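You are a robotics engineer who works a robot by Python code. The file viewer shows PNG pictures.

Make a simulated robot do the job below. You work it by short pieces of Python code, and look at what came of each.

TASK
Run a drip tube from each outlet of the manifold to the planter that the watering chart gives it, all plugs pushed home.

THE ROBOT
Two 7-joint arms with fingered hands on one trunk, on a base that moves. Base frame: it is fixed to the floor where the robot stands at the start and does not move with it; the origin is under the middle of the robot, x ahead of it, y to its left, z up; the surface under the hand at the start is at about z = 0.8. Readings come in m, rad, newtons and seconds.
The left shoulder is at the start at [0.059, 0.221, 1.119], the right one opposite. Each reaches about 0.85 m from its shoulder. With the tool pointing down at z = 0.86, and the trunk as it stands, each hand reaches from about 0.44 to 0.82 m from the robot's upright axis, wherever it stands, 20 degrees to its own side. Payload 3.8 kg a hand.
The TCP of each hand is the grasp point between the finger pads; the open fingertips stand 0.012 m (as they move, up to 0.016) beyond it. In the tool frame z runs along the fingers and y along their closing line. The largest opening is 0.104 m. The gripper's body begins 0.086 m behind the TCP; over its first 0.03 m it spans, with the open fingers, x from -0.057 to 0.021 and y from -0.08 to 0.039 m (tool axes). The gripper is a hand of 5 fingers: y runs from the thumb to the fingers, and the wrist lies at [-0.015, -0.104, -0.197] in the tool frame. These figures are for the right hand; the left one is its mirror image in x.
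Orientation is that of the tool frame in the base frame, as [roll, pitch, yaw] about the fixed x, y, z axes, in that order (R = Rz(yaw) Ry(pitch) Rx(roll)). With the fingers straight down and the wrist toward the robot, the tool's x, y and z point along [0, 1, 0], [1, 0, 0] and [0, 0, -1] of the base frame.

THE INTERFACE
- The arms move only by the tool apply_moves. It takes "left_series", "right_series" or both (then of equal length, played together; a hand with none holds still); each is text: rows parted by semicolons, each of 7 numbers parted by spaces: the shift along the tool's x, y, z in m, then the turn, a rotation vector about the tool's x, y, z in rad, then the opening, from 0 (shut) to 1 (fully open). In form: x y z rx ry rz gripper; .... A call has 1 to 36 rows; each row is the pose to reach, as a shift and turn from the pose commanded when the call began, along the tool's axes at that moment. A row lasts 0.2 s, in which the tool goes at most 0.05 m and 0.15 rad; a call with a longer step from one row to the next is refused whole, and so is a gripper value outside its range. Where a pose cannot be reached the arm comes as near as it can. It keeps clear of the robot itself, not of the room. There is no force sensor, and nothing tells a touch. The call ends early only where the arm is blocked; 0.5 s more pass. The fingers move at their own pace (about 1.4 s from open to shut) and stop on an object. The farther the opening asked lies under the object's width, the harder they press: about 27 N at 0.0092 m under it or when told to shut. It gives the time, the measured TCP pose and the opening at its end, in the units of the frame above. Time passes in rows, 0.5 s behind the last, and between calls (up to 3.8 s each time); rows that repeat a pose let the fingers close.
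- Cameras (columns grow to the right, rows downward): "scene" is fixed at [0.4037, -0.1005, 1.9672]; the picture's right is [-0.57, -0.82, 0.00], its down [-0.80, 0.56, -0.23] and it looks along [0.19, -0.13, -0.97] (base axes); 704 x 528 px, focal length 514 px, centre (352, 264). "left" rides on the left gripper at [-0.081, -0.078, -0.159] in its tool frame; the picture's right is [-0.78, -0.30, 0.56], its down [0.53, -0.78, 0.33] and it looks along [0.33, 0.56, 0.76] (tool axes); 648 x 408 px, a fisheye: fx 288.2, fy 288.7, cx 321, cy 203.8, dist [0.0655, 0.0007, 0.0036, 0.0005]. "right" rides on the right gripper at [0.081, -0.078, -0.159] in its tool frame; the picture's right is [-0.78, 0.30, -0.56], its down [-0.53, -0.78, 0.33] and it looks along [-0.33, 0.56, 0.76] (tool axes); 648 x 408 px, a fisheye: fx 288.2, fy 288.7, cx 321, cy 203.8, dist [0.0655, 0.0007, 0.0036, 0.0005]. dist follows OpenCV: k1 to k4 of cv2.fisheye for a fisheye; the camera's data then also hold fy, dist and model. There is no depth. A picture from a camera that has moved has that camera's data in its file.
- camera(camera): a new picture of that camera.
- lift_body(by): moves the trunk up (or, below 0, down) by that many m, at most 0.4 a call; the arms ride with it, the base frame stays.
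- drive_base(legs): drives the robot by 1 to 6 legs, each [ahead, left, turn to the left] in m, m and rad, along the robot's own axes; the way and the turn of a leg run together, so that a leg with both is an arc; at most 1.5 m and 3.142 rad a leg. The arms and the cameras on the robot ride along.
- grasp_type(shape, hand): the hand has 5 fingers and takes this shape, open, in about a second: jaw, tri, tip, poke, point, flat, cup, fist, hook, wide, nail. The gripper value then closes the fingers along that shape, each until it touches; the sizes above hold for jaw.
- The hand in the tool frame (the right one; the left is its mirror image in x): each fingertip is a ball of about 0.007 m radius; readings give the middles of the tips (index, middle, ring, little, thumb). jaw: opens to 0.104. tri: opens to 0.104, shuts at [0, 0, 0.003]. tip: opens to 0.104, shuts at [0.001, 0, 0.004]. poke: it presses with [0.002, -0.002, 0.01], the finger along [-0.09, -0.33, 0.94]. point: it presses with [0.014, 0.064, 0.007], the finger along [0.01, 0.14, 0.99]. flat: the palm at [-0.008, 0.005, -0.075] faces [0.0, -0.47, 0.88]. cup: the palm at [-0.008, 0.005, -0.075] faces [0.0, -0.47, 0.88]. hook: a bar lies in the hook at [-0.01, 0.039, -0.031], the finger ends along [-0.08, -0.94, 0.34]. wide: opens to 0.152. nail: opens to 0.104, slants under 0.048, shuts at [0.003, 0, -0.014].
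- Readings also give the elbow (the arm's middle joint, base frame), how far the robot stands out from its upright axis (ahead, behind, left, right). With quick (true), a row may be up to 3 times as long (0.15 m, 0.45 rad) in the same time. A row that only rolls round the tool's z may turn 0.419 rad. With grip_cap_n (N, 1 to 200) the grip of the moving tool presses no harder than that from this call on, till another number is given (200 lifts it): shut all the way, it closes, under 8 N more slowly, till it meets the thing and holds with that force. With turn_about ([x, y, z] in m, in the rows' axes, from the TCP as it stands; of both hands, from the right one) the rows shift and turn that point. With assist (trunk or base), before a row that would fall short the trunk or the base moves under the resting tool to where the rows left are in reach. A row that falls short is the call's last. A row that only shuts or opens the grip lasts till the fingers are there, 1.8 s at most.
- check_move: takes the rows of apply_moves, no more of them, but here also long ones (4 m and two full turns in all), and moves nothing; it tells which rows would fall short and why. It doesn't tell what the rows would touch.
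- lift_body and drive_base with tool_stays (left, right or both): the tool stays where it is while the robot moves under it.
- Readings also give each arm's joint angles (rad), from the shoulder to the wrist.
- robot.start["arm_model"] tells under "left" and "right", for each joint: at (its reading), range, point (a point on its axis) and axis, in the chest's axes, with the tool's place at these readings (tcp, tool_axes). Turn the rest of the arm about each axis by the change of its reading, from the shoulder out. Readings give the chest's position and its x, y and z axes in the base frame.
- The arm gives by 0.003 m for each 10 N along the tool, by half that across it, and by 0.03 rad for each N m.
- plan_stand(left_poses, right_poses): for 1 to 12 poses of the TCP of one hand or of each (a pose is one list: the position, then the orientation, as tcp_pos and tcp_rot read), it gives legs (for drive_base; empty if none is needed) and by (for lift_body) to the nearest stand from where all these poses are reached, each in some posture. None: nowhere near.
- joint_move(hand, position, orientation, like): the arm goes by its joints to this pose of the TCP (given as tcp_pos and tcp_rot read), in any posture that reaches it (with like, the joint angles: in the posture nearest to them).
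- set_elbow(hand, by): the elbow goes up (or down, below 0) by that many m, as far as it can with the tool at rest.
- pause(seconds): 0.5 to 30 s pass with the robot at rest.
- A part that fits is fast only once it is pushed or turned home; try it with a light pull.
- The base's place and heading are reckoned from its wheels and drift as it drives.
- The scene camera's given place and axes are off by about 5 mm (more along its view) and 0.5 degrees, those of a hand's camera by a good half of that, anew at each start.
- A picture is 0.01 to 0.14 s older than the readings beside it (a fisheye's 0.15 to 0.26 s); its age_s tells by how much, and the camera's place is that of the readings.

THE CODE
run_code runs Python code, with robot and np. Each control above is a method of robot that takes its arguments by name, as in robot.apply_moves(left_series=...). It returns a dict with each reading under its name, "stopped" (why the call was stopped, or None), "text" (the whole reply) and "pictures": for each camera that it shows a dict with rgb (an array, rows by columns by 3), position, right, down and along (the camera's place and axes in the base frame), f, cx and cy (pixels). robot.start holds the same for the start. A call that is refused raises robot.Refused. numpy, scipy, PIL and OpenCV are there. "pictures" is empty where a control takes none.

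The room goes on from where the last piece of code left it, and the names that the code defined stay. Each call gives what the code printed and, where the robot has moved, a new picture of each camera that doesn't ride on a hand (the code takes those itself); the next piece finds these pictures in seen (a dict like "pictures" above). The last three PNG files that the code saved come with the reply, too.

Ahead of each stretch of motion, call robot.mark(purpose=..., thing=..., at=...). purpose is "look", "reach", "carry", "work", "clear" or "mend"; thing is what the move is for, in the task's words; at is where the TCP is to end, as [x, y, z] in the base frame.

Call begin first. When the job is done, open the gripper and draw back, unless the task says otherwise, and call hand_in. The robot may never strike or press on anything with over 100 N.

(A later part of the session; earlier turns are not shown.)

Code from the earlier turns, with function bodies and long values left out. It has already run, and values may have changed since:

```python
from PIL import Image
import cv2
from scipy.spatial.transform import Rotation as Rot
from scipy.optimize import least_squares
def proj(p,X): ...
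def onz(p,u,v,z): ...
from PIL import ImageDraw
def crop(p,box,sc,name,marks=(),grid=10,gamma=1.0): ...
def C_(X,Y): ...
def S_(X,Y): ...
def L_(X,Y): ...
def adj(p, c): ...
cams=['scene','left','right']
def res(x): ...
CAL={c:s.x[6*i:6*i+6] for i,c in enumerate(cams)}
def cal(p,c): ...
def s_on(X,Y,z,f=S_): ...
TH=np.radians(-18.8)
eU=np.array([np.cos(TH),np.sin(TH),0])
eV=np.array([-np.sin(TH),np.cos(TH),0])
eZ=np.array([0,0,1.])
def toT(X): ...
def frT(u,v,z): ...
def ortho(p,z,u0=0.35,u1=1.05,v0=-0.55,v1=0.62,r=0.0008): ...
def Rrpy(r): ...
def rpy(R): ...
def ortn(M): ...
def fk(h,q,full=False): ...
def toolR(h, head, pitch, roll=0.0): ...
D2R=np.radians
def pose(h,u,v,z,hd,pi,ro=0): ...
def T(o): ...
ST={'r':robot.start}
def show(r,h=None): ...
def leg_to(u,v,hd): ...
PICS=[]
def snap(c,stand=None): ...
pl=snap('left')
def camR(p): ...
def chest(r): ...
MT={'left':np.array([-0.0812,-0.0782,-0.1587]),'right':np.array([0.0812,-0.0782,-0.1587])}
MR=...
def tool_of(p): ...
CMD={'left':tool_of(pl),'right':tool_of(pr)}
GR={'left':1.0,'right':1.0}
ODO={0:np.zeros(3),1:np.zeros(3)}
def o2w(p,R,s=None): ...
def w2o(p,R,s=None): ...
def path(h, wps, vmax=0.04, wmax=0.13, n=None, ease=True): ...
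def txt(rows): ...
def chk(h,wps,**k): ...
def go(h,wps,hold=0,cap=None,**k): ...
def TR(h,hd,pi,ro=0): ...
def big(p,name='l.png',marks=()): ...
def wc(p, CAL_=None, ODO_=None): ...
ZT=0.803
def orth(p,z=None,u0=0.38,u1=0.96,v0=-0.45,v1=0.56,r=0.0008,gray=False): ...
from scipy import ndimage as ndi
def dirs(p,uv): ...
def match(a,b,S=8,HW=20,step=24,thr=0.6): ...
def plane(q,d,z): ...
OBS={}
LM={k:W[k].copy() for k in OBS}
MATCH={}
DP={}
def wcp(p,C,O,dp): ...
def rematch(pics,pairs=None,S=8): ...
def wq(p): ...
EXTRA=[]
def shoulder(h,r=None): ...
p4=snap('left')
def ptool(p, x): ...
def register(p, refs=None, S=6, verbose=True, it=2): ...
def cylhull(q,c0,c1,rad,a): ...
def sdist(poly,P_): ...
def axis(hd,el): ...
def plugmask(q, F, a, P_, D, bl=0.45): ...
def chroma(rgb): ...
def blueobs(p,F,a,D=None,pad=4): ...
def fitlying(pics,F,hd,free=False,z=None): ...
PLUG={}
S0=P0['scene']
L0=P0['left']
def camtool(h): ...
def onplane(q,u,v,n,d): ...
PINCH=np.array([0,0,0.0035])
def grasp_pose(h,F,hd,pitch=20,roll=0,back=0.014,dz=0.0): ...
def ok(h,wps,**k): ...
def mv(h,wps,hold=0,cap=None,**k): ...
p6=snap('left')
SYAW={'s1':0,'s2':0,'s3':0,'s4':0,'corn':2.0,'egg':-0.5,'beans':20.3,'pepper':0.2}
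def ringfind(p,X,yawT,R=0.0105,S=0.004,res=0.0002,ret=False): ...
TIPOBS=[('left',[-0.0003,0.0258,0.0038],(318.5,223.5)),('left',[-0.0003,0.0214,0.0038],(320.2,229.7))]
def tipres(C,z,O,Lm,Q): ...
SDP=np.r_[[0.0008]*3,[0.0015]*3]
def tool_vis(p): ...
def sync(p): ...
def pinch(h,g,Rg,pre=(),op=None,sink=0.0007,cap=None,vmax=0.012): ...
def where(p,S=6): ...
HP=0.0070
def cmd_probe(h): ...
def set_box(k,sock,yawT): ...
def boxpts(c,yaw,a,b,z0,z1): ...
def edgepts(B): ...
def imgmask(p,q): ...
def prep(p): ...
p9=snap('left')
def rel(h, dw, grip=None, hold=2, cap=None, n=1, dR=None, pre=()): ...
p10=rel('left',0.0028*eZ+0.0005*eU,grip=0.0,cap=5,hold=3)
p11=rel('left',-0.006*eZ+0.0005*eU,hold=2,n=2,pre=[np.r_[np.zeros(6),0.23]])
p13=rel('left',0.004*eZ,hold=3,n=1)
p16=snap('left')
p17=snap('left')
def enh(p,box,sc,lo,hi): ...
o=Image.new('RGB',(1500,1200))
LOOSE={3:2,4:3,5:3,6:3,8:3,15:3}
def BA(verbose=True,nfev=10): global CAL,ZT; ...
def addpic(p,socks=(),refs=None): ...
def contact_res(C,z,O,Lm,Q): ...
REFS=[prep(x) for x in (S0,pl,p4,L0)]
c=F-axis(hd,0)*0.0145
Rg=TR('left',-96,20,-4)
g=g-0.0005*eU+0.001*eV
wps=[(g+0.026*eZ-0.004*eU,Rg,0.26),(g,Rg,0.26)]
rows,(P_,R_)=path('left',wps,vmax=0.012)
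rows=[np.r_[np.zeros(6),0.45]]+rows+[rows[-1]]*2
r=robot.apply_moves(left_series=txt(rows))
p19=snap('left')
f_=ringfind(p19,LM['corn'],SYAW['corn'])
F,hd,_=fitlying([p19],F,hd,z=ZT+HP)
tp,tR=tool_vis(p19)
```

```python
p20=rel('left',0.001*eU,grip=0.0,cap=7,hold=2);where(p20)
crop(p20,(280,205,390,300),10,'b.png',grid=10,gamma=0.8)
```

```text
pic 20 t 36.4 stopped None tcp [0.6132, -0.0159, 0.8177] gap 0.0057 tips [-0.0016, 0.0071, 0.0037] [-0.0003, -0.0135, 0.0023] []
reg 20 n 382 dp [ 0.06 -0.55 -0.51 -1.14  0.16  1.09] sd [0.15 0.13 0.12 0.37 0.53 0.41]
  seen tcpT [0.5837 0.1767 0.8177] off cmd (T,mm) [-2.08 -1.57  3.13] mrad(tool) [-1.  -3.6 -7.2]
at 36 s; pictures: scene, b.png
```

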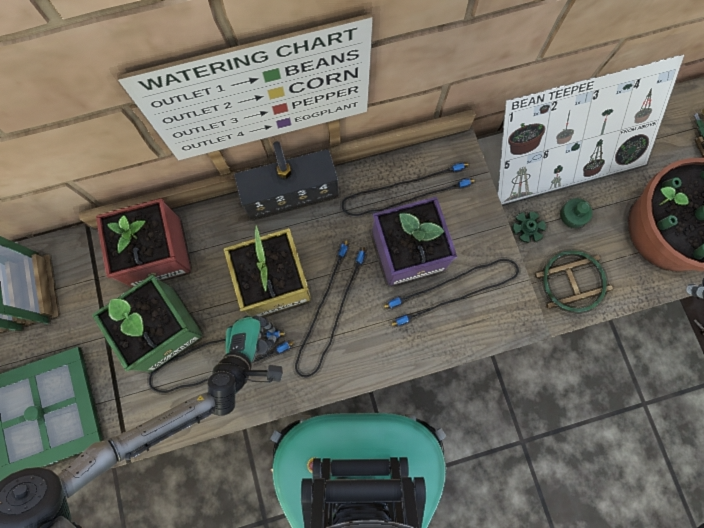

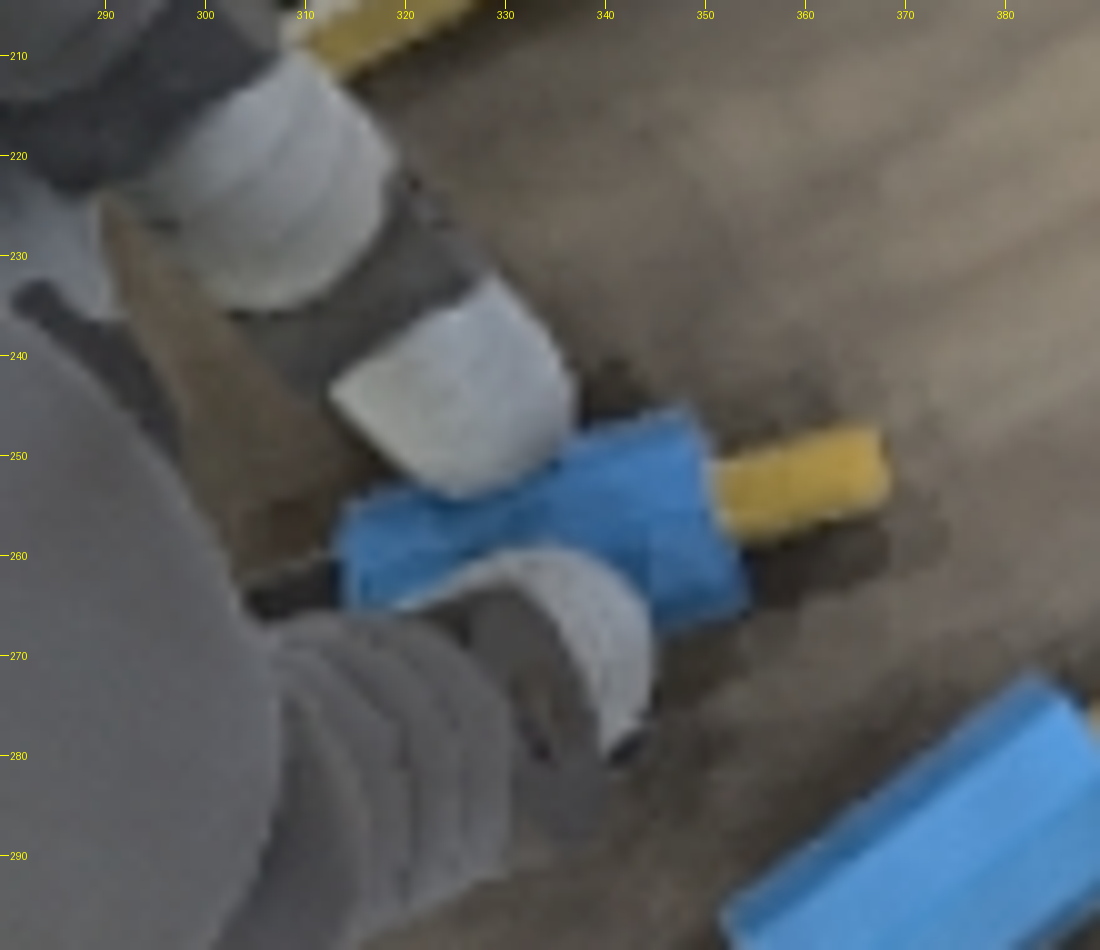

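```python
robot.mark(purpose='carry',thing='plug of the tube for the beans',at=[float(x) for x in frT(0.57,0.18,0.85)])
p21=rel('left',0.03*eZ-0.006*eU,n=4,hold=2);where(p21)
a=crop(p21,(290,215,380,295),8,None,grid=10,gamma=0.8);b=crop(p20,(290,215,380,295),8,None,grid=10,gamma=0.8)
o=Image.new('RGB',(1440,640));o.paste(a,(0,0));o.paste(b,(720,0));o.save('b.png')
```

```text
pic 21 t 38.1 stopped None tcp [0.6069, -0.014, 0.8468] gap 0.0 tips [-0.0019, 0.0019, 0.0044] [-0.0001, -0.0073, 0.0033] []
reg 21 n 457 dp [-0.46 -0.03 -1.1  -0.7   0.55 -0.02] sd [0.13 0.13 0.12 0.34 0.43 0.34]
  seen tcpT [0.577  0.1767 0.8464] off cmd (T,mm) [-2.77 -1.58  1.81] mrad(tool) [-0.2 -2.8 -7.5]
at 38 s; pictures: scene, b.png
```

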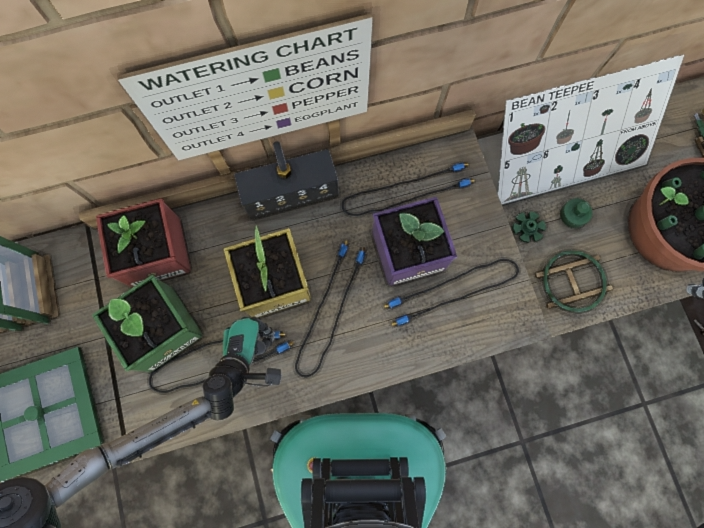

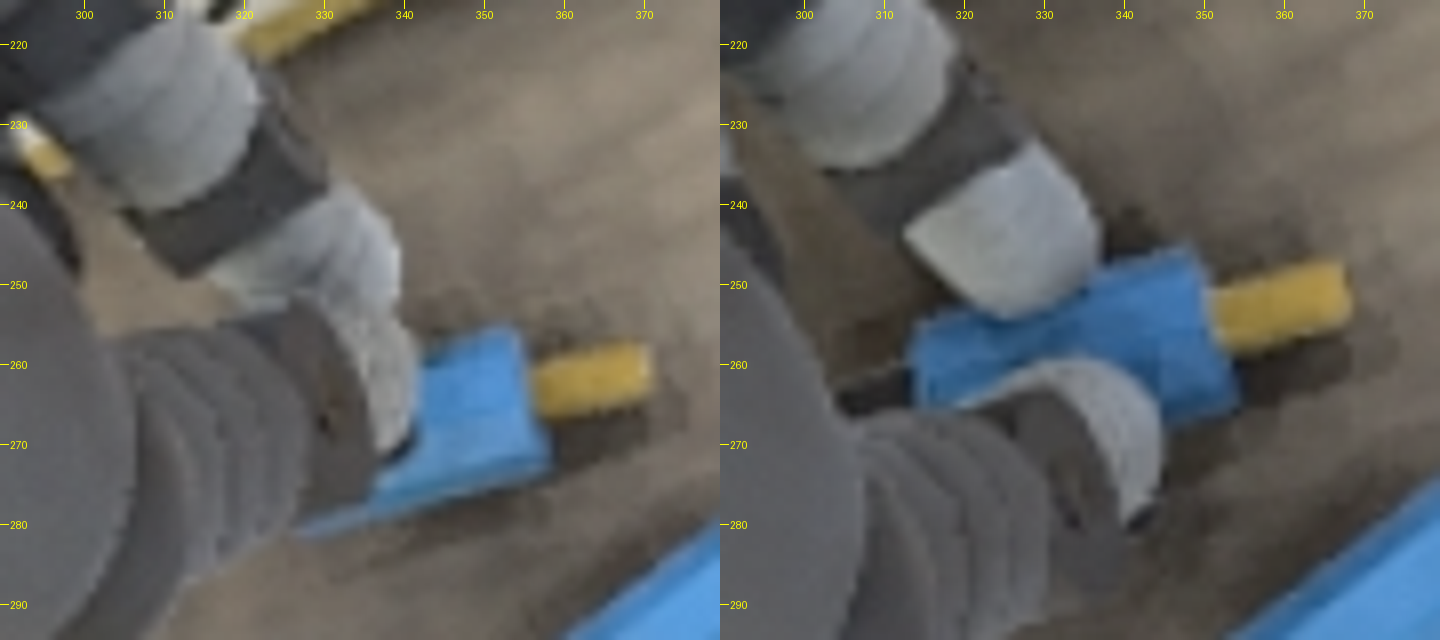

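```python
s=snap('scene')
F,hd=PLUG['A1'];q=wq(p21)
a=onz(q,356.5,263.5,ZT+HP);b=onz(q,370.5,261,ZT+HP);print(toT(a),toT(b),np.degrees(np.arctan2(*(b-a)[1::-1])-TH))
F2,hd2,_=fitlying([p21],*PLUG['A2'],z=ZT+HP);print(toT(F2),np.degrees(hd2-TH))
big(p21)
```

```text
[0.5754 0.1601 0.8099] [0.5718 0.1493 0.8099] -108.89682986864473
[0.5473 0.1474 0.8099] -78.99020011862687
at 39 s; pictures: l.png
```

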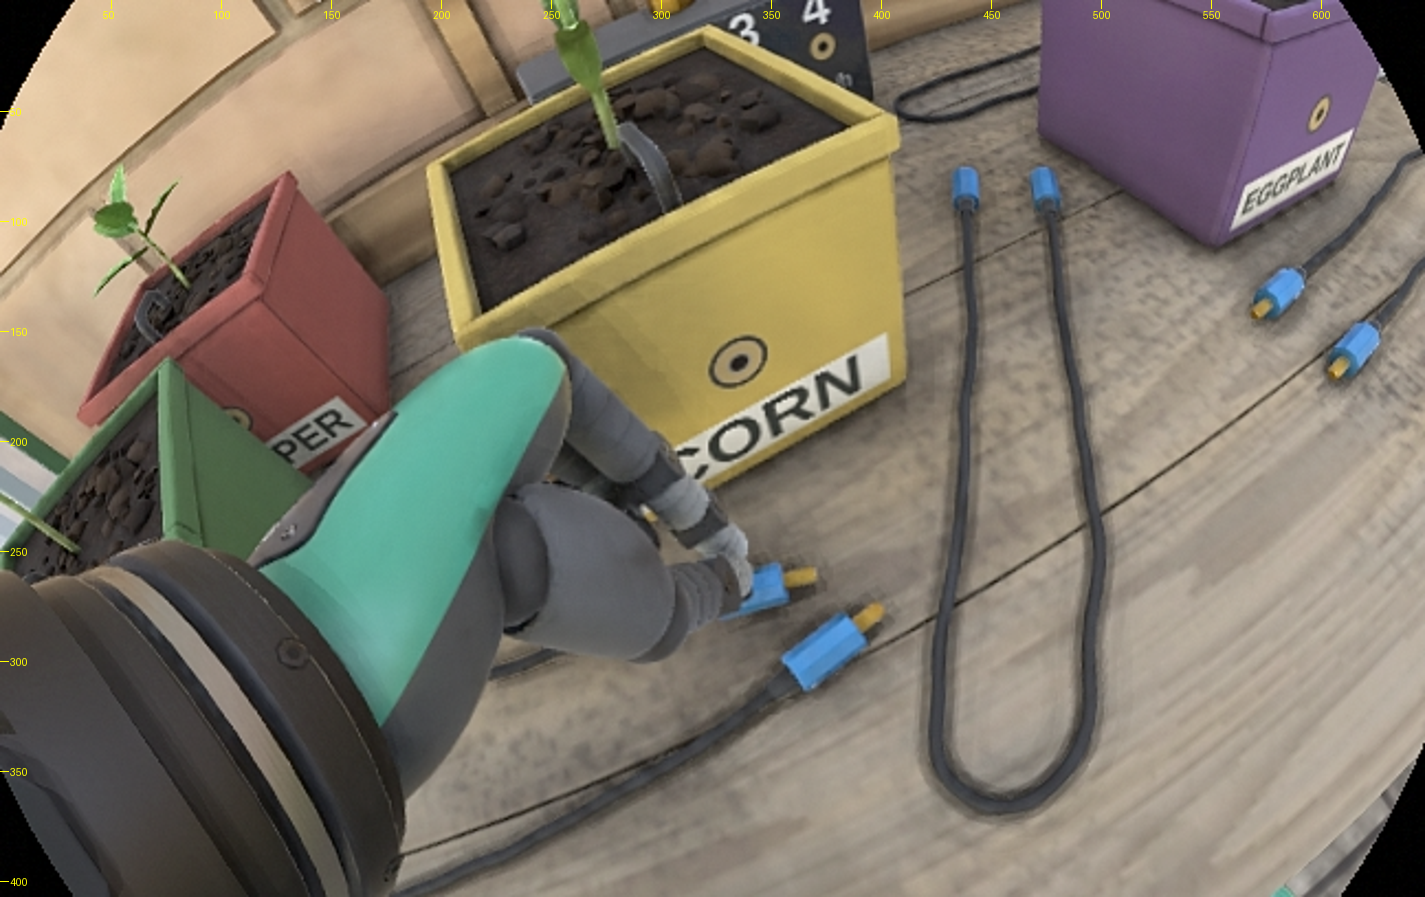

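```python
def play(h,rows,end,cap=None,hold=2):
    rows=list(rows)+[rows[-1]]*hold
    kw={h+'_series':txt(rows)}
    t=robot.check_move(**kw)['text'].split('\n')[0]
    if 'every row is in reach' not in t: raise RuntimeError(t)
    if cap: kw['grip_cap_n']=cap
    r=robot.apply_moves(**kw);ST['r']=r;CMD[h]=end;GR[h]=float(rows[-1][6])
    p=snap(h);p['read']=r
    print(f"pic {p['id']} rows {len(rows)} t {r['t']} stopped {r['stopped']} gap {r[h+'_finger_gap']} tips {r[h+'_fingertips'][0]} {r[h+'_fingertips'][4]}",[l for l in r['text'].split('\n') if l.split(':')[0] not in r])
    print('  q',r[h+'_joint angles'],'elbowT',toT(np.array(r[h+'_elbow'])))
    return p
def seq(h,segs,cap=None,hold=2):
    # several paths in one call; segs: list of (waypoints, path options)
    c0=CMD[h];g0=GR[h];allrows=[]
    try:
        for wps,k in segs:
            rows,(P_,R_)=path(h,wps,**k)
            for r_,p_,R2 in zip(rows,P_,R_): allrows.append(np.r_[c0[1].T@(p_-c0[0]),Rot.from_matrix(c0[1].T@R2).as_rotvec(),r_[6]])
            CMD[h]=(P_[-1],R_[-1]);GR[h]=float(rows[-1][6])
        end=CMD[h]
    finally: CMD[h]=c0;GR[h]=g0
    return play(h,allrows,end,cap=cap,hold=hold)
sync(p21)
robot.mark(purpose='mend',thing='the two plugs of the tube for the beans',at=[float(x) for x in frT(0.53,0.184,0.8175)])
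Ra=TR('left',-90,20,-3);Rb=TR('left',-90,20,0)
p22=seq('left',[([(frT(0.580,0.183,0.842),Ra,0.26)],dict(n=2)),
 ([(frT(0.582,0.184,0.8178),Ra,0.26)],dict(n=3)),
 ([(frT(0.530,0.184,0.8172),Rb,0.60)],dict(n=8,ease=False)),
 ([(frT(0.535,0.182,0.85),TR('left',-92,14,0),0.60)],dict(n=3))]);where(p22);big(p22)
```

```text
pic 23 rows 18 t 43.1 stopped None gap 0.0654 tips [-0.0002, 0.0375, 0.0039] [0.0002, -0.0386, 0.0035] []
  q [1.192, 1.213, -1.901, 2.218, 0.185, -0.923, 1.902] elbowT [0.3701 0.5321 1.1965]
reg 23 n 508 dp [-1.33  1.95  0.06  0.22  0.22 -7.2 ] sd [0.13 0.11 0.11 0.28 0.48 0.3 ]
  seen tcpT [0.5354 0.183  0.8492] off cmd (T,mm) [ 0.4   1.05 -0.76] mrad(tool) [-5.1 -2.7  2.6]
at 43 s; pictures: scene, l.png
```

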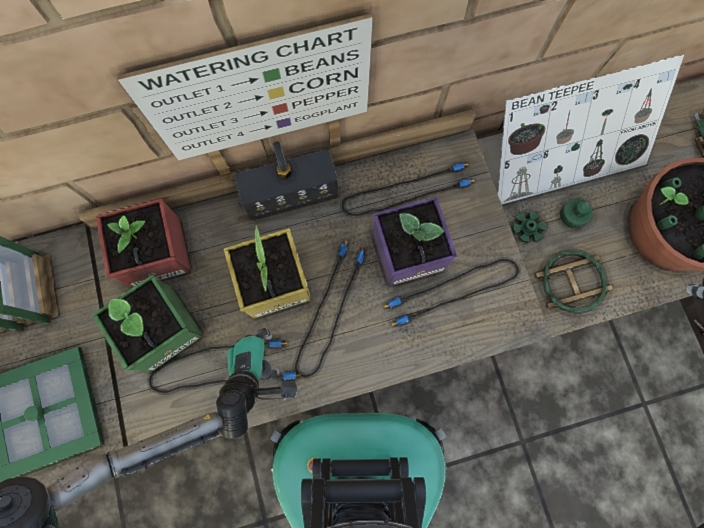

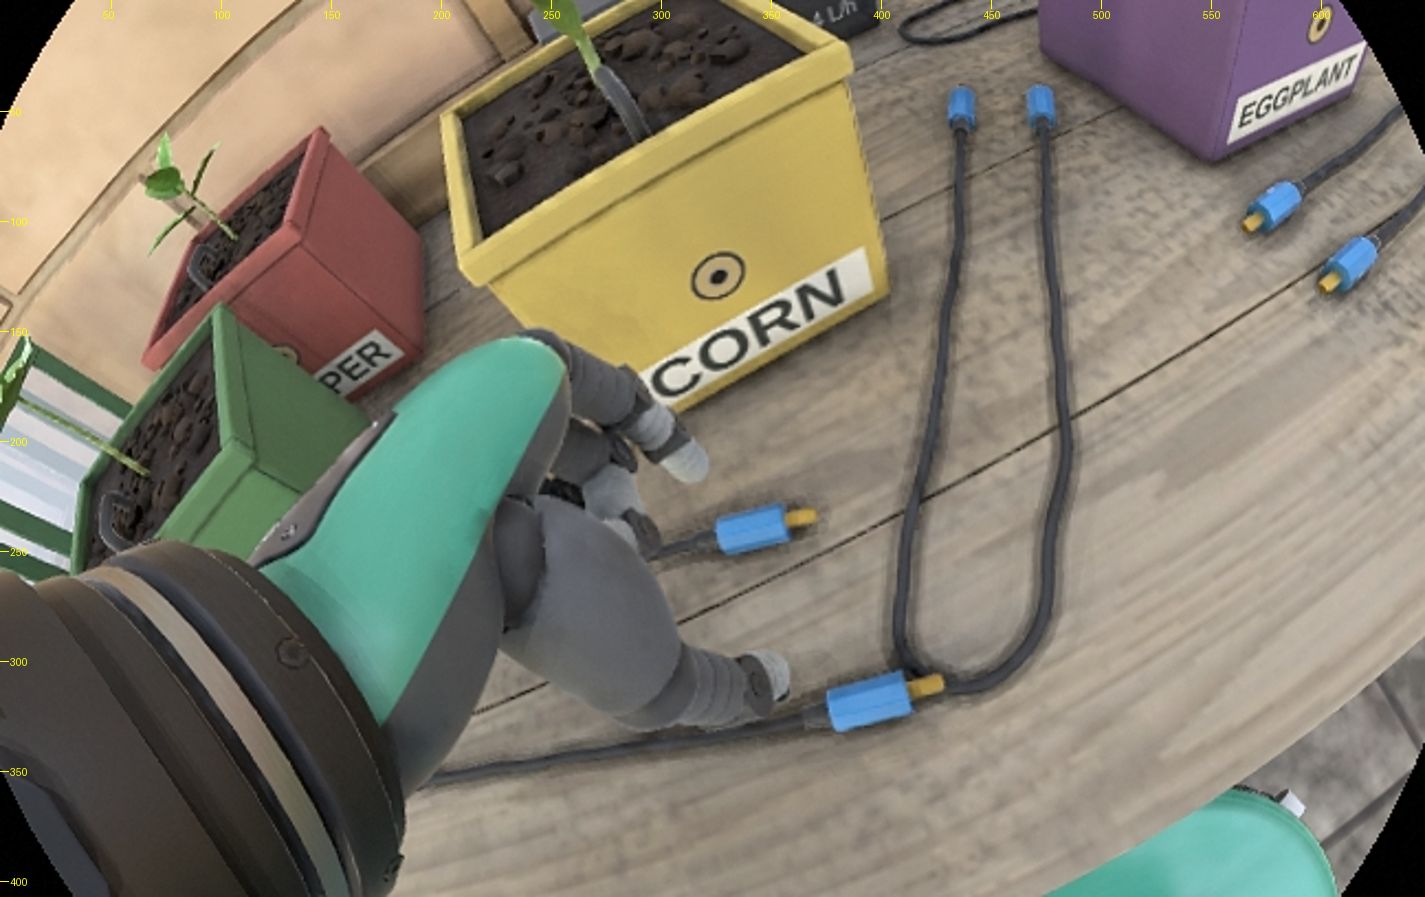

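```python
SDP=np.r_[[0.001]*3,[0.0025]*3]
def plug_from(p,front,tip):
    q=wq(p);a=onz(q,*front,ZT+HP);b=onz(q,*tip,ZT+HP);hd=np.arctan2(*(b-a)[1::-1]);F=a
    for it in range(2): F,hd,_=fitlying([p],F,hd,z=ZT+HP)
    return F,hd
PLUG['A1']=plug_from(p22,(357,236.5),(371,234));PLUG['A2']=plug_from(p22,(413,313),(428,310))
for k in('A1','A2'): print(k,toT(PLUG[k][0]),np.degrees(PLUG[k][1]-TH))
sync(p22)
r=robot.grasp_type(shape='nail',hand='left');ST['r']=r;GR['left']=1.0
NP={'left':np.array([-0.0025,0,-0.0143]),'right':np.array([0.0025,0,-0.0143])}
def nail_pose(h,F,hd,pitch=10,roll=0,back=0.0155,hgt=0.0075):
    R=toolR(h,hd,D2R(pitch),D2R(roll));c=F-axis(hd,0)*back;c[2]=ZT+hgt
    return c-R@NP[h],R
g,Rg=nail_pose('left',*PLUG['A1'],hgt=0.022)
robot.mark(purpose='reach',thing='plug of the tube for the beans',at=[float(x) for x in g-0.015*eZ])
cp,cR=o2w(*CMD['left'])
p23=seq('left',[([(cp*0.5+0.5*(g+0.03*eZ),cR,0.5)],dict(n=1)),([(g+0.022*eZ,Rg,0.22)],dict(n=3)),([(g,Rg,0.22)],dict(n=2))],hold=3);where(p23)
tp,tR=tool_vis(p23);F,hd,_=fitlying([p23],*PLUG['A1'],z=ZT+HP);print(toT(F),np.degrees(hd-TH),'pinch',toT(tp+tR@NP['left']),'want',toT(F-axis(hd,0)*0.0155))
crop(p23,(235,140,400,345),6,'b.png',grid=10,gamma=0.75,marks=[ptool(p23,t) for t in ST['r']['left_fingertips']])
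```

```text
A1 [0.5546 0.1616 0.8099] -103.87086604102701
A2 [0.4784 0.1485 0.8099] -100.37858670820447
pic 24 rows 9 t 46.2 stopped None gap 0.0232 tips [-0.0029, 0.0189, -0.0136] [-0.0021, -0.0188, -0.014] []
  q [1.18, 1.114, -1.916, 2.023, 0.218, -0.747, 1.7] elbowT [0.3895 0.5138 1.1838]
reg 24 n 418 dp [-0.52  0.77 -0.81 -0.33  1.15  2.54] sd [0.14 0.12 0.12 0.38 0.57 0.37]
  seen tcpT [0.5588 0.1763 0.8107] off cmd (T,mm) [ 0.5  -0.3   0.28] mrad(tool) [-0.9  4.   3.3]
[0.5545 0.1615 0.8099] -105.14255005750589 pinch [0.5587 0.1763 0.8252] want [0.5585 0.1765 0.8099]
at 46 s; pictures: scene, b.png
```

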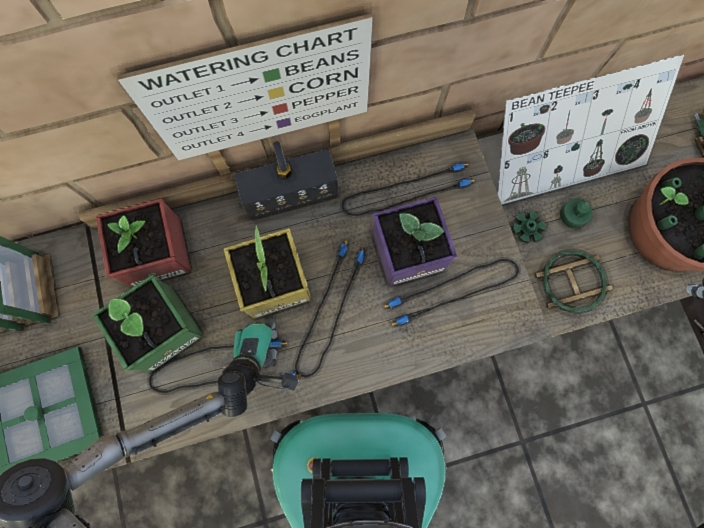

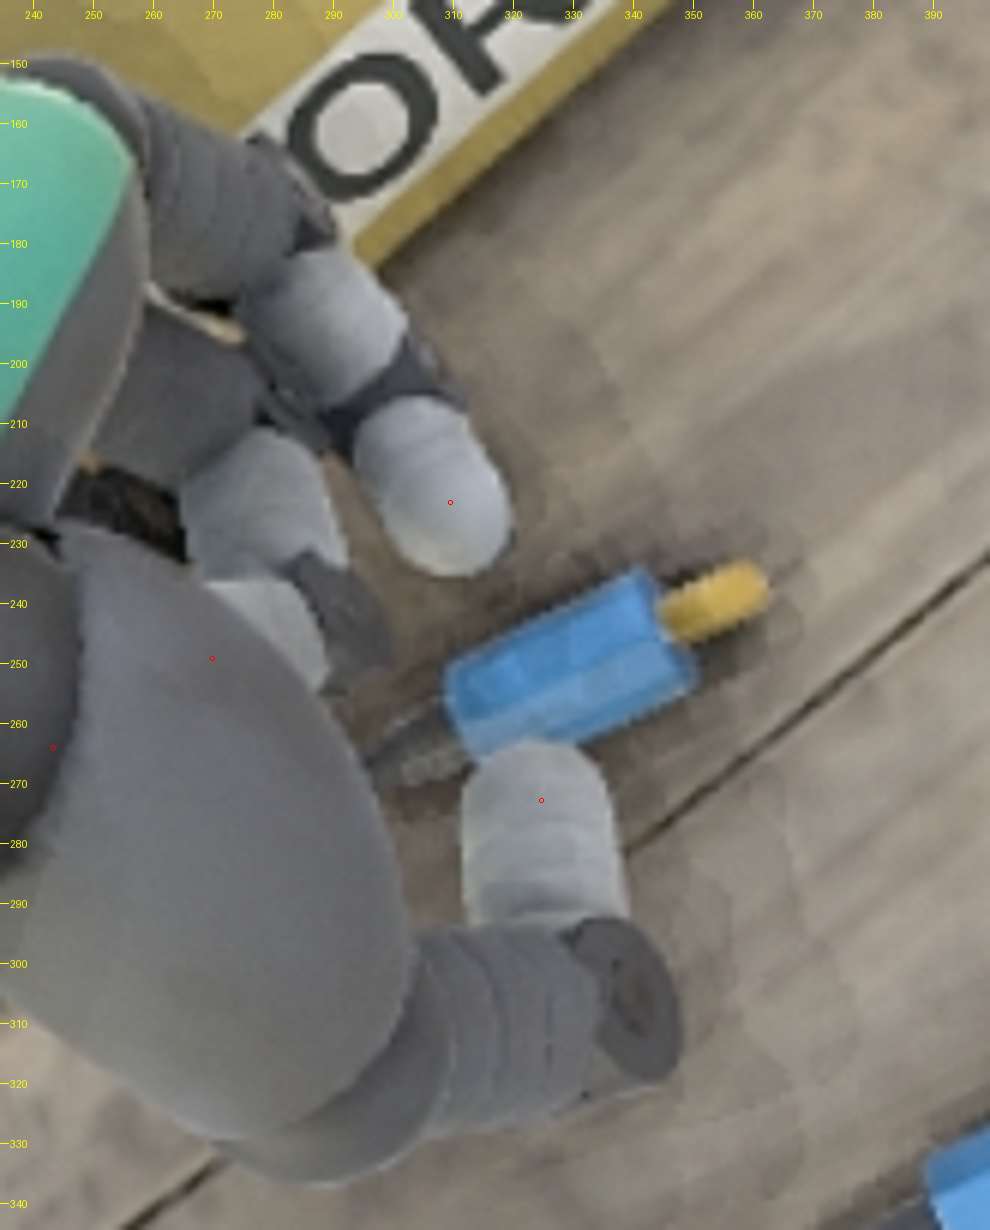

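```python
p24=rel('left',-0.0175*eZ,n=3,hold=2);where(p24)
tp,tR=tool_vis(p24);print('pinch',toT(tp+tR@NP['left']),ZT)
crop(p24,(260,170,390,330),7,'b.png',grid=10,gamma=0.75,marks=[ptool(p24,t) for t in ST['r']['left_fingertips']])
```

```text
pic 25 t 47.3 stopped None tcp [0.59, -0.007, 0.7937] gap 0.0239 tips [-0.0026, 0.0184, -0.0139] [-0.0021, -0.0188, -0.014] []
reg 25 n 374 dp [-0.23  0.29  0.97 -0.79 -1.46  1.14] sd [0.15 0.11 0.1  0.43 0.53 0.34]
  seen tcpT [0.5593 0.1774 0.794 ] off cmd (T,mm) [1.01 0.74 1.12] mrad(tool) [-0.6  4.4  3.3]
pinch [0.5592 0.1773 0.8085] 0.8029137058617514
at 47 s; pictures: scene, b.png
```

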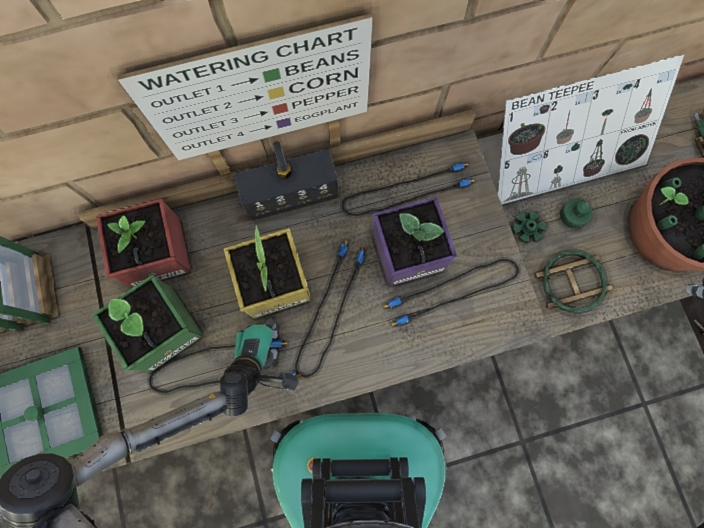

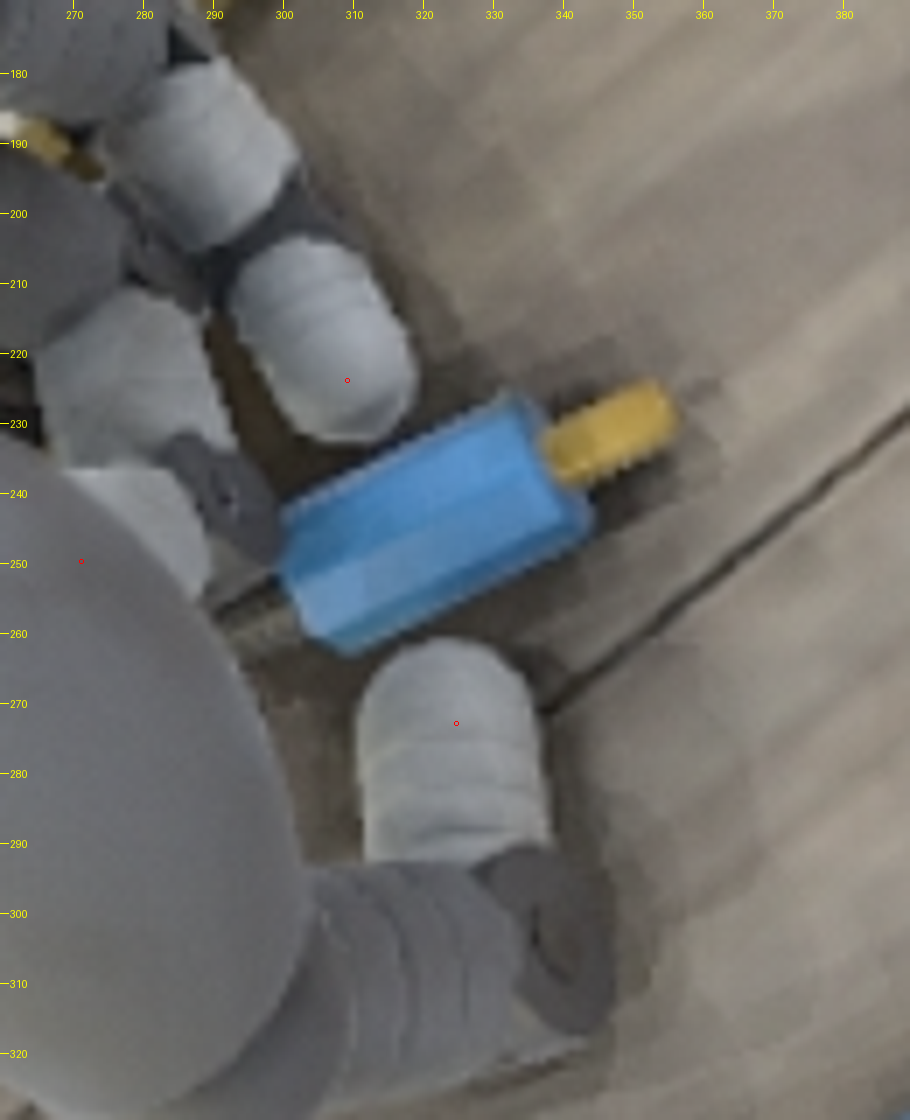

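```python
p25=rel('left',np.zeros(3),grip=0.0,cap=5,hold=1,n=0);where(p25)
robot.mark(purpose='carry',thing='plug of the tube for the beans',at=[float(x) for x in frT(0.555,0.18,0.83)])
p26=rel('left',0.032*eZ,n=4,hold=2);where(p26)
a=crop(p25,(280,200,370,290),8,None,grid=10,gamma=0.8);b=crop(p26,(280,200,370,290),8,None,grid=10,gamma=0.8)
o=Image.new('RGB',(1440,720));o.paste(a,(0,0));o.paste(b,(720,0));o.save('b.png')
```

```text
pic 26 t 49.0 stopped None tcp [0.5899, -0.0069, 0.7937] gap 0.0101 tips [-0.003, 0.0111, -0.0136] [-0.003, -0.0142, -0.0153] []
reg 26 n 374 dp [-0.15  0.52  1.02 -0.4  -1.55  0.92] sd [0.15 0.11 0.1  0.43 0.53 0.36]
  seen tcpT [0.5591 0.1775 0.7938] off cmd (T,mm) [0.84 0.87 0.86] mrad(tool) [-0.6  4.5  2.9]
pic 27 t 50.4 stopped None tcp [0.5908, -0.0095, 0.8258] gap 0.0076 tips [-0.0033, 0.0083, -0.0133] [-0.0035, -0.0129, -0.016] []
reg 27 n 470 dp [-0.32  0.87 -0.59  0.58  1.59  0.97] sd [0.13 0.11 0.11 0.34 0.48 0.33]
  seen tcpT [0.5594 0.1752 0.8258] off cmd (T,mm) [ 1.12 -1.41  0.93] mrad(tool) [-1.8  3.7  3.1]
at 50 s; pictures: scene, b.png
```

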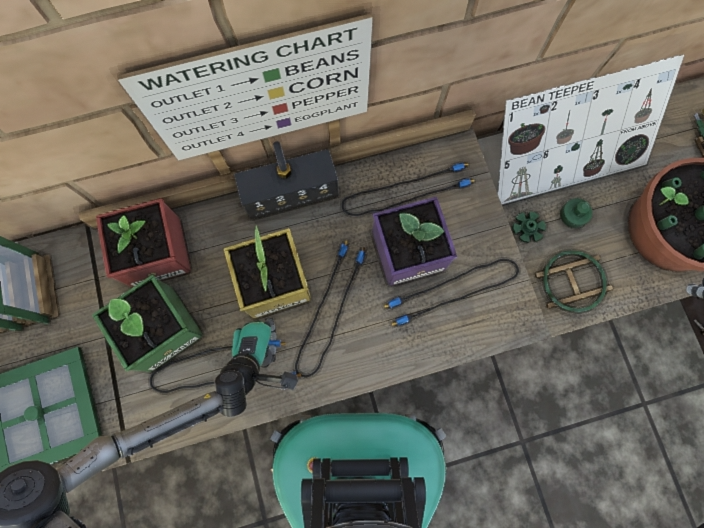

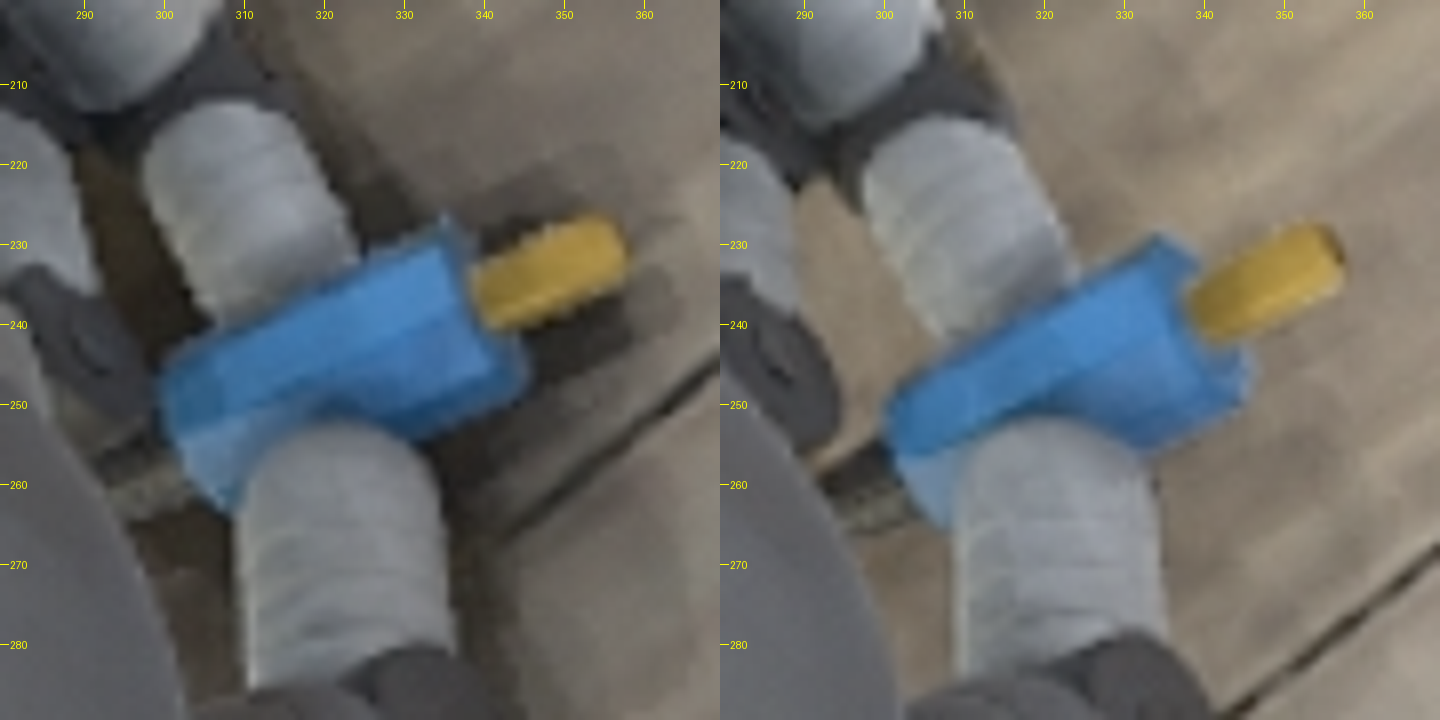

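```python
p27=rel('left',np.zeros(3),grip=0.0,cap=12,hold=2,n=0)
a=crop(p26,(290,215,370,275),12,None,grid=10,gamma=0.8);b=crop(p27,(290,215,370,275),12,None,grid=10,gamma=0.8)
o=Image.new('RGB',(960,1440));o.paste(a,(0,0));o.paste(b,(0,720));o.save('b.png')
```

```text
pic 28 t 51.3 stopped None tcp [0.5906, -0.0096, 0.8256] gap 0.0057 tips [-0.0033, 0.0083, -0.0133] [-0.0028, -0.0124, -0.0156] []
at 51 s; pictures: scene, b.png
```

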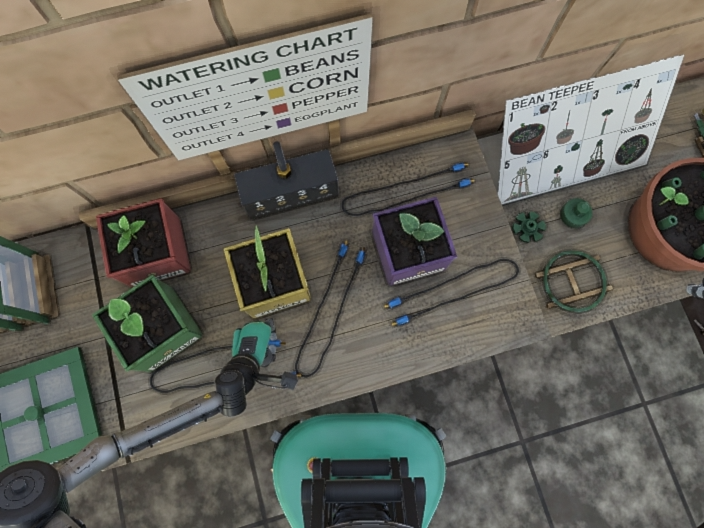

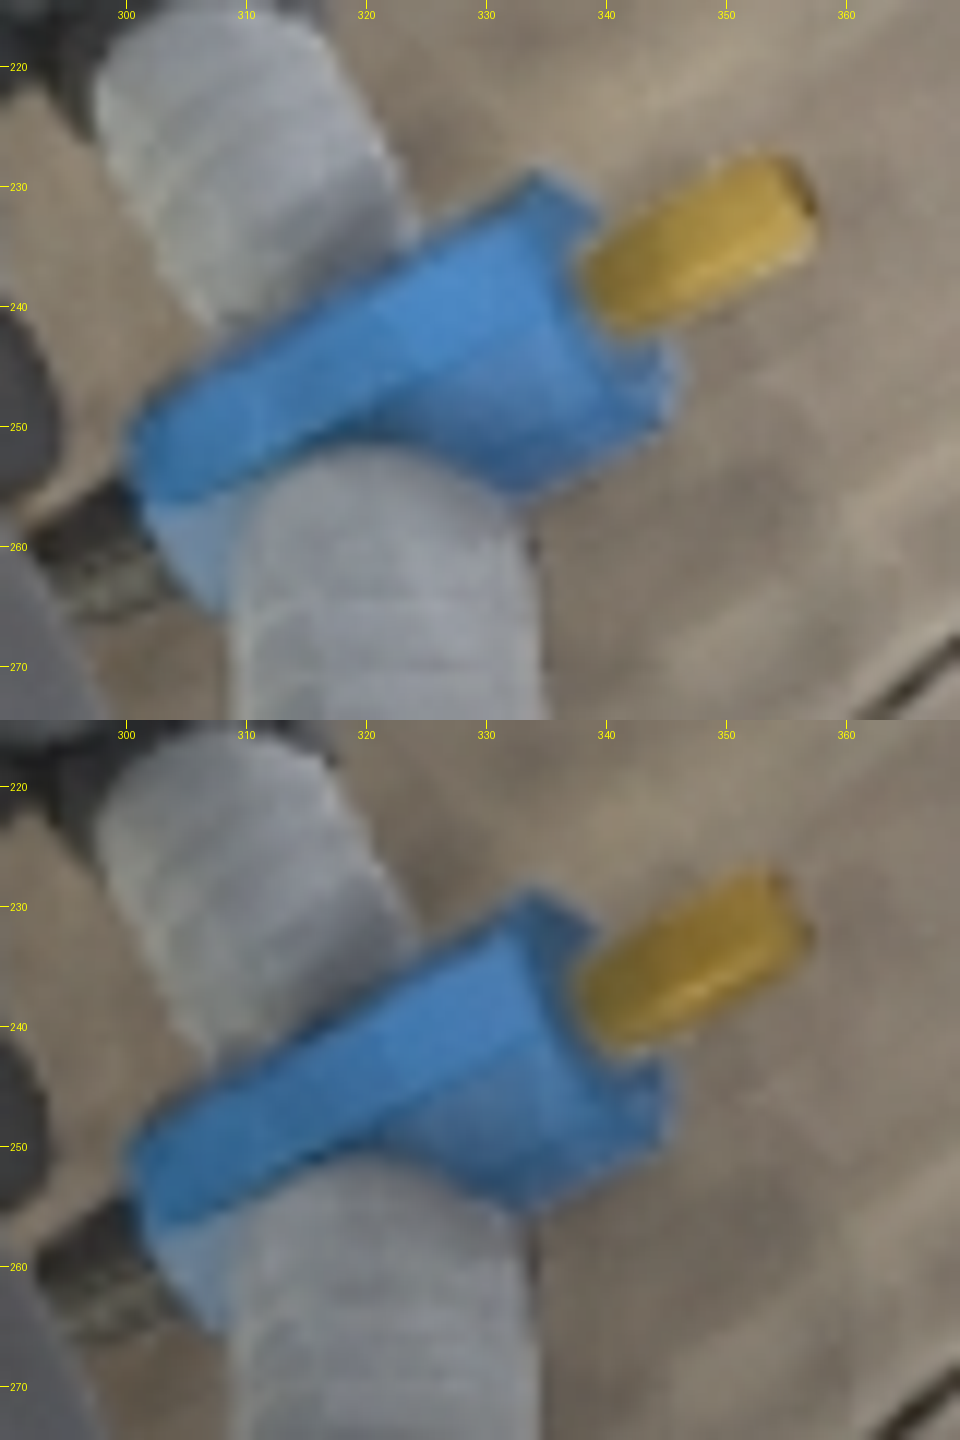

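```python
PD=dict(rb=0.0076,lb=0.026,rt=0.0028,lt=0.0115,rr=0.0045,lr=0.010)
def plugframe(a,roll,up):
    e1=up-a*(up@a);e1/=np.linalg.norm(e1);e2=np.cross(a,e1)
    return np.cos(roll)*e1+np.sin(roll)*e2,-np.sin(roll)*e1+np.cos(roll)*e2
def plugpolys(q,F,a,roll,D,up):
    e1,e2=plugframe(a,roll,up);C=q['position'];out=[]
    def ring(n,r,off=0.5): t=(np.arange(n)+off)*2*np.pi/n;return r*(np.cos(t)[:,None]*e1+np.sin(t)[:,None]*e2)
    def tube(c0,c1,r0,r1,n,tag):
        A=c0+ring(n,r0);B=c1+ring(n,r1);o=[]
        for i in range(n):
            j=(i+1)%n;P_=np.array([A[i],A[j],B[j],B[i]]);nn=(A[i]+A[j])/2-c0
            if (C-P_.mean(0))@nn>0: o.append(((tag,i),P_))
        if (C-c1)@a>0: o.append(((tag,'f'),B))
        return o
    rel_=[(('r',0),P_) for _,P_ in tube(F-a*(D['lb']+D['lr']),F-a*D['lb'],D['rr']*0.75,D['rr'],10,'r')]
    body=tube(F-a*D['lb'],F,D['rb'],D['rb'],8,'b');pin=tube(F,F+a*D['lt'],D['rt'],D['rt'],12,'p')
    L_=rel_+(body+pin if (C-F)@a>0 else pin+body)
    return [(k,proj(q,P_)) for k,P_ in L_]
KEYS=[('r',0)]+[('b',i) for i in list(range(8))+['f']]+[('p',i) for i in list(range(12))+['f']]
KI={k:i+1 for i,k in enumerate(KEYS)}
def cover(polys,box,SS=6):
    x0,y0,x1,y1=box;lab=np.zeros(((y1-y0)*SS,(x1-x0)*SS),np.uint8)
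    for k,uv in polys:
        cv2.fillConvexPoly(lab,np.round((((uv-[x0,y0])+0.5)*SS-0.5)*16).astype(np.int32),KI[k],cv2.LINE_8,4)
    ids=np.unique(lab)
    return {int(i):(lab==i).reshape(y1-y0,SS,x1-x0,SS).mean((1,3)).astype(np.float32) for i in ids}
def fitplug(p,q,F,a,roll=0.,up=eZ,prior=None,free=(),occ=None,D=None,its=8,bl=(0.6,0.95)):
    D=dict(D or PD);F=F.copy();a=a.copy()
    allp_=np.vstack([uv for k,uv in plugpolys(q,F,a,roll,D,up)]);x0,y0=np.floor(allp_.min(0)-7).astype(int);x1,y1=np.ceil(allp_.max(0)+8).astype(int)
    x0=max(x0,0);y0=max(y0,0);x1=min(x1,p['rgb'].shape[1]);y1=min(y1,p['rgb'].shape[0]);box=(x0,y0,x1,y1)
    I=cv2.cvtColor(p['rgb'][y0:y1,x0:x1].astype(np.float32)/255,cv2.COLOR_RGB2YCrCb)*255
    yy,xx=np.mgrid[y0:y1,x0:x1];W0=np.ones(I.shape[:2])
    if occ is not None: W0[occ[y0:y1,x0:x1]>0]=0
    def state(x):
        e1,e2=plugframe(a,0,up);an=a+(x[3]*e1+x[4]*e2)*40;an/=np.linalg.norm(an);Dn=dict(D)
        for i,k in enumerate(free): Dn[k]=D[k]+x[6+i]
        return F+x[0]*a+x[1]*e1+x[2]*e2,an,roll+x[5]*130,Dn
    def model(x,bg,coef=None,Wt=None):
        Fn,an,rn,Dn=state(x);cv=cover(plugpolys(q,Fn,an,rn,Dn,up),box);out=[];cf=[]
        for c in range(3):
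            s=bl[0] if c==0 else bl[1];Bl={i:cv2.GaussianBlur(m,(0,0),s) for i,m in cv.items()}
            base=Bl.get(0,0)*bg[...,c];cols=[];reg=[]
            for tag in 'rbp':
                ids=[i for i in Bl if i and KEYS[i-1][0]==tag]
                if not ids: continue
                cols.append(sum(Bl[i] for i in ids));reg.append(1e-3)
                if tag!='r':
                    for i in ids:
                        cols.append(Bl[i]);reg.append(0.3)
                        if tag=='b' and KEYS[i-1][1]!='f': cols.append(Bl[i]*tt);reg.append(0.5)
            A_=np.stack([c_.ravel() for c_ in cols],1);w=Wt.ravel()[:,None]
            k=np.linalg.solve((A_*w).T@A_+np.diag(np.array(reg)**2),(A_*w).T@(I[...,c]-base).ravel())
            out.append(base+(A_@k).reshape(base.shape))
        return np.stack(out,2)
    n=6+len(free)
    for it in range(its):
        cv=cover(plugpolys(q,F,a,roll,D,up),box);ins=cv.get(0,0)<0.5
        dist,idx=ndi.distance_transform_edt(ndi.binary_dilation(ins,iterations=3)|(W0==0),return_indices=True)
        bg=cv2.GaussianBlur(I[idx[0],idx[1]],(0,0),0.7)
        f0,f1=proj(q,F),proj(q,F-a*D['lb']);tt=(((xx-f0[0])*(f1-f0)[0]+(yy-f0[1])*(f1-f0)[1])/((f1-f0)@(f1-f0))-0.5).astype(np.float32)
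        Wt=W0*ndi.binary_dilation(ins,iterations=3)*(tt<0.62)
        M=model(np.zeros(n),bg,Wt=Wt);sg=np.array([7.,4,4]);e=(I-M)/sg
        Wr=Wt/(1+(e**2).sum(2)/6);M=model(np.zeros(n),bg,Wt=Wr);e=(I-M)/sg;sw=np.sqrt(Wr)[...,None]*0.45
        J=[];h=0.00015
        for i in range(n):
            d=np.zeros(n);d[i]=h*(3 if i in(1,3) else 1);J.append(((model(d,bg,Wt=Wr)-model(-d,bg,Wt=Wr))/sg*sw).ravel()/(2*d[i]))
        J=np.array(J).T;rr=(e*sw).ravel();H=J.T@J;g_=J.T@rr
        if prior:
            f=lambda d:np.asarray(prior(*state(d)[:3]));r0=f(np.zeros(n));Jp=np.array([(f(np.eye(n)[i]*1e-5)-r0)/1e-5 for i in range(n)]).T
            H=H+Jp.T@Jp;g_=g_-Jp.T@r0
        d=np.linalg.solve(H+np.eye(n)/0.003**2,g_)*1.2;F,a,roll,D=state(d)
    sd=np.sqrt(np.diag(np.linalg.inv(H+np.eye(n))))
    return dict(F=F,a=a,roll=roll,D=D,sd=sd,cost=float((Wt*np.log1p((e**2).sum(2)/6)).sum()/Wt.sum()),box=box,M=M,I=I,W=Wt,q=q,up=up,p=p)
def showfit(f,sc=9):
    x0,y0,x1,y1=f['box'];im=crop(f['p'],f['box'],sc,None,grid=0,gamma=0.8);d=ImageDraw.Draw(im)
    for k,uv in plugpolys(f['q'],f['F'],f['a'],f['roll'],f['D'],f['up']):
        if k[0]=='b' or k==('p','f') or k[0]=='p' and False:
            P_=[tuple((x-[x0,y0]+0.5)*sc) for x in uv];d.line(P_+[P_[0]],fill=(255,255,0))
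    hl=cylhull(f['q'],f['F'],f['F']+f['a']*f['D']['lt'],f['D']['rt'],f['a']);P_=[tuple((x-[x0,y0]+0.5)*sc) for x in hl];d.line(P_+[P_[0]],fill=(255,0,0))
    M=(cv2.cvtColor(f['M'].astype(np.float32)/255,cv2.COLOR_YCrCb2RGB).clip(0,1)**0.8*255*(0.4+0.6*(f['W']>0))[...,None]).astype(np.uint8)
    o=Image.new('RGB',(im.width*2,im.height));o.paste(im,(0,0));o.paste(Image.fromarray(M).resize(im.size,Image.BICUBIC),(im.width,0));return o
def stack(ims,name):
    o=Image.new('RGB',(max(i.width for i in ims),sum(i.height for i in ims)));y=0
    for i in ims: o.paste(i,(0,y));y+=i.height
    o.save(name)
fits=[]
for pp,k,init in ((p24,'A1',PLUG['A1']),(p19,'A1',(frT(0.5824,0.1619,ZT+HP),TH+D2R(-102))),(p11,'A2',(frT(0.5487,0.148,ZT+HP),TH+D2R(-77)))):
    register(pp,verbose=False);F,hd,_=fitlying([pp],*init,z=ZT+HP)
    f=fitplug(pp,wq(pp),F,axis(hd,0),prior=lambda F,a,r:[(F[2]-a[2]*0.013-ZT-HP)/0.0001],free=('rb','lb','rt','lt'));fits.append(f)
    print(toT(f['F']),'el',np.degrees(np.arcsin(f['a'][2])).round(1),'roll',np.degrees(f['roll']).round(1),{k:round(v*1000,2) for k,v in f['D'].items()},np.round(f['sd']*1000,2),round(f['cost'],3))
stack([showfit(f,8) for f in fits],'a.png')
```

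```text
[0.5542 0.1609 0.8101] el 1.0 roll 0.0 {'rb': np.float64(7.45), 'lb': np.float64(25.69), 'rt': np.float64(2.92), 'lt': np.float64(11.14), 'rr': 4.5, 'lr': 10.0} [0.08 0.14 0.08 0.22 0.14 0.07 0.04 0.14 0.08 0.26] 0.262
[0.5824 0.1608 0.8103] el 1.6 roll 1.3 {'rb': np.float64(7.59), 'lb': np.float64(25.9), 'rt': np.float64(2.74), 'lt': np.float64(11.03), 'rr': 4.5, 'lr': 10.0} [0.11 0.17 0.1  0.3  0.17 0.11 0.06 0.12 0.1  0.15] 0.217
[0.5481 0.1473 0.8108] el 3.8 roll 0.7 {'rb': np.float64(7.45), 'lb': np.float64(26.48), 'rt': np.float64(2.83), 'lt': np.float64(11.04), 'rr': 4.5, 'lr': 10.0} [0.11 0.22 0.09 0.39 0.15 0.08 0.05 0.1  0.16 0.44] 0.209
at 51 s; pictures: a.png
```

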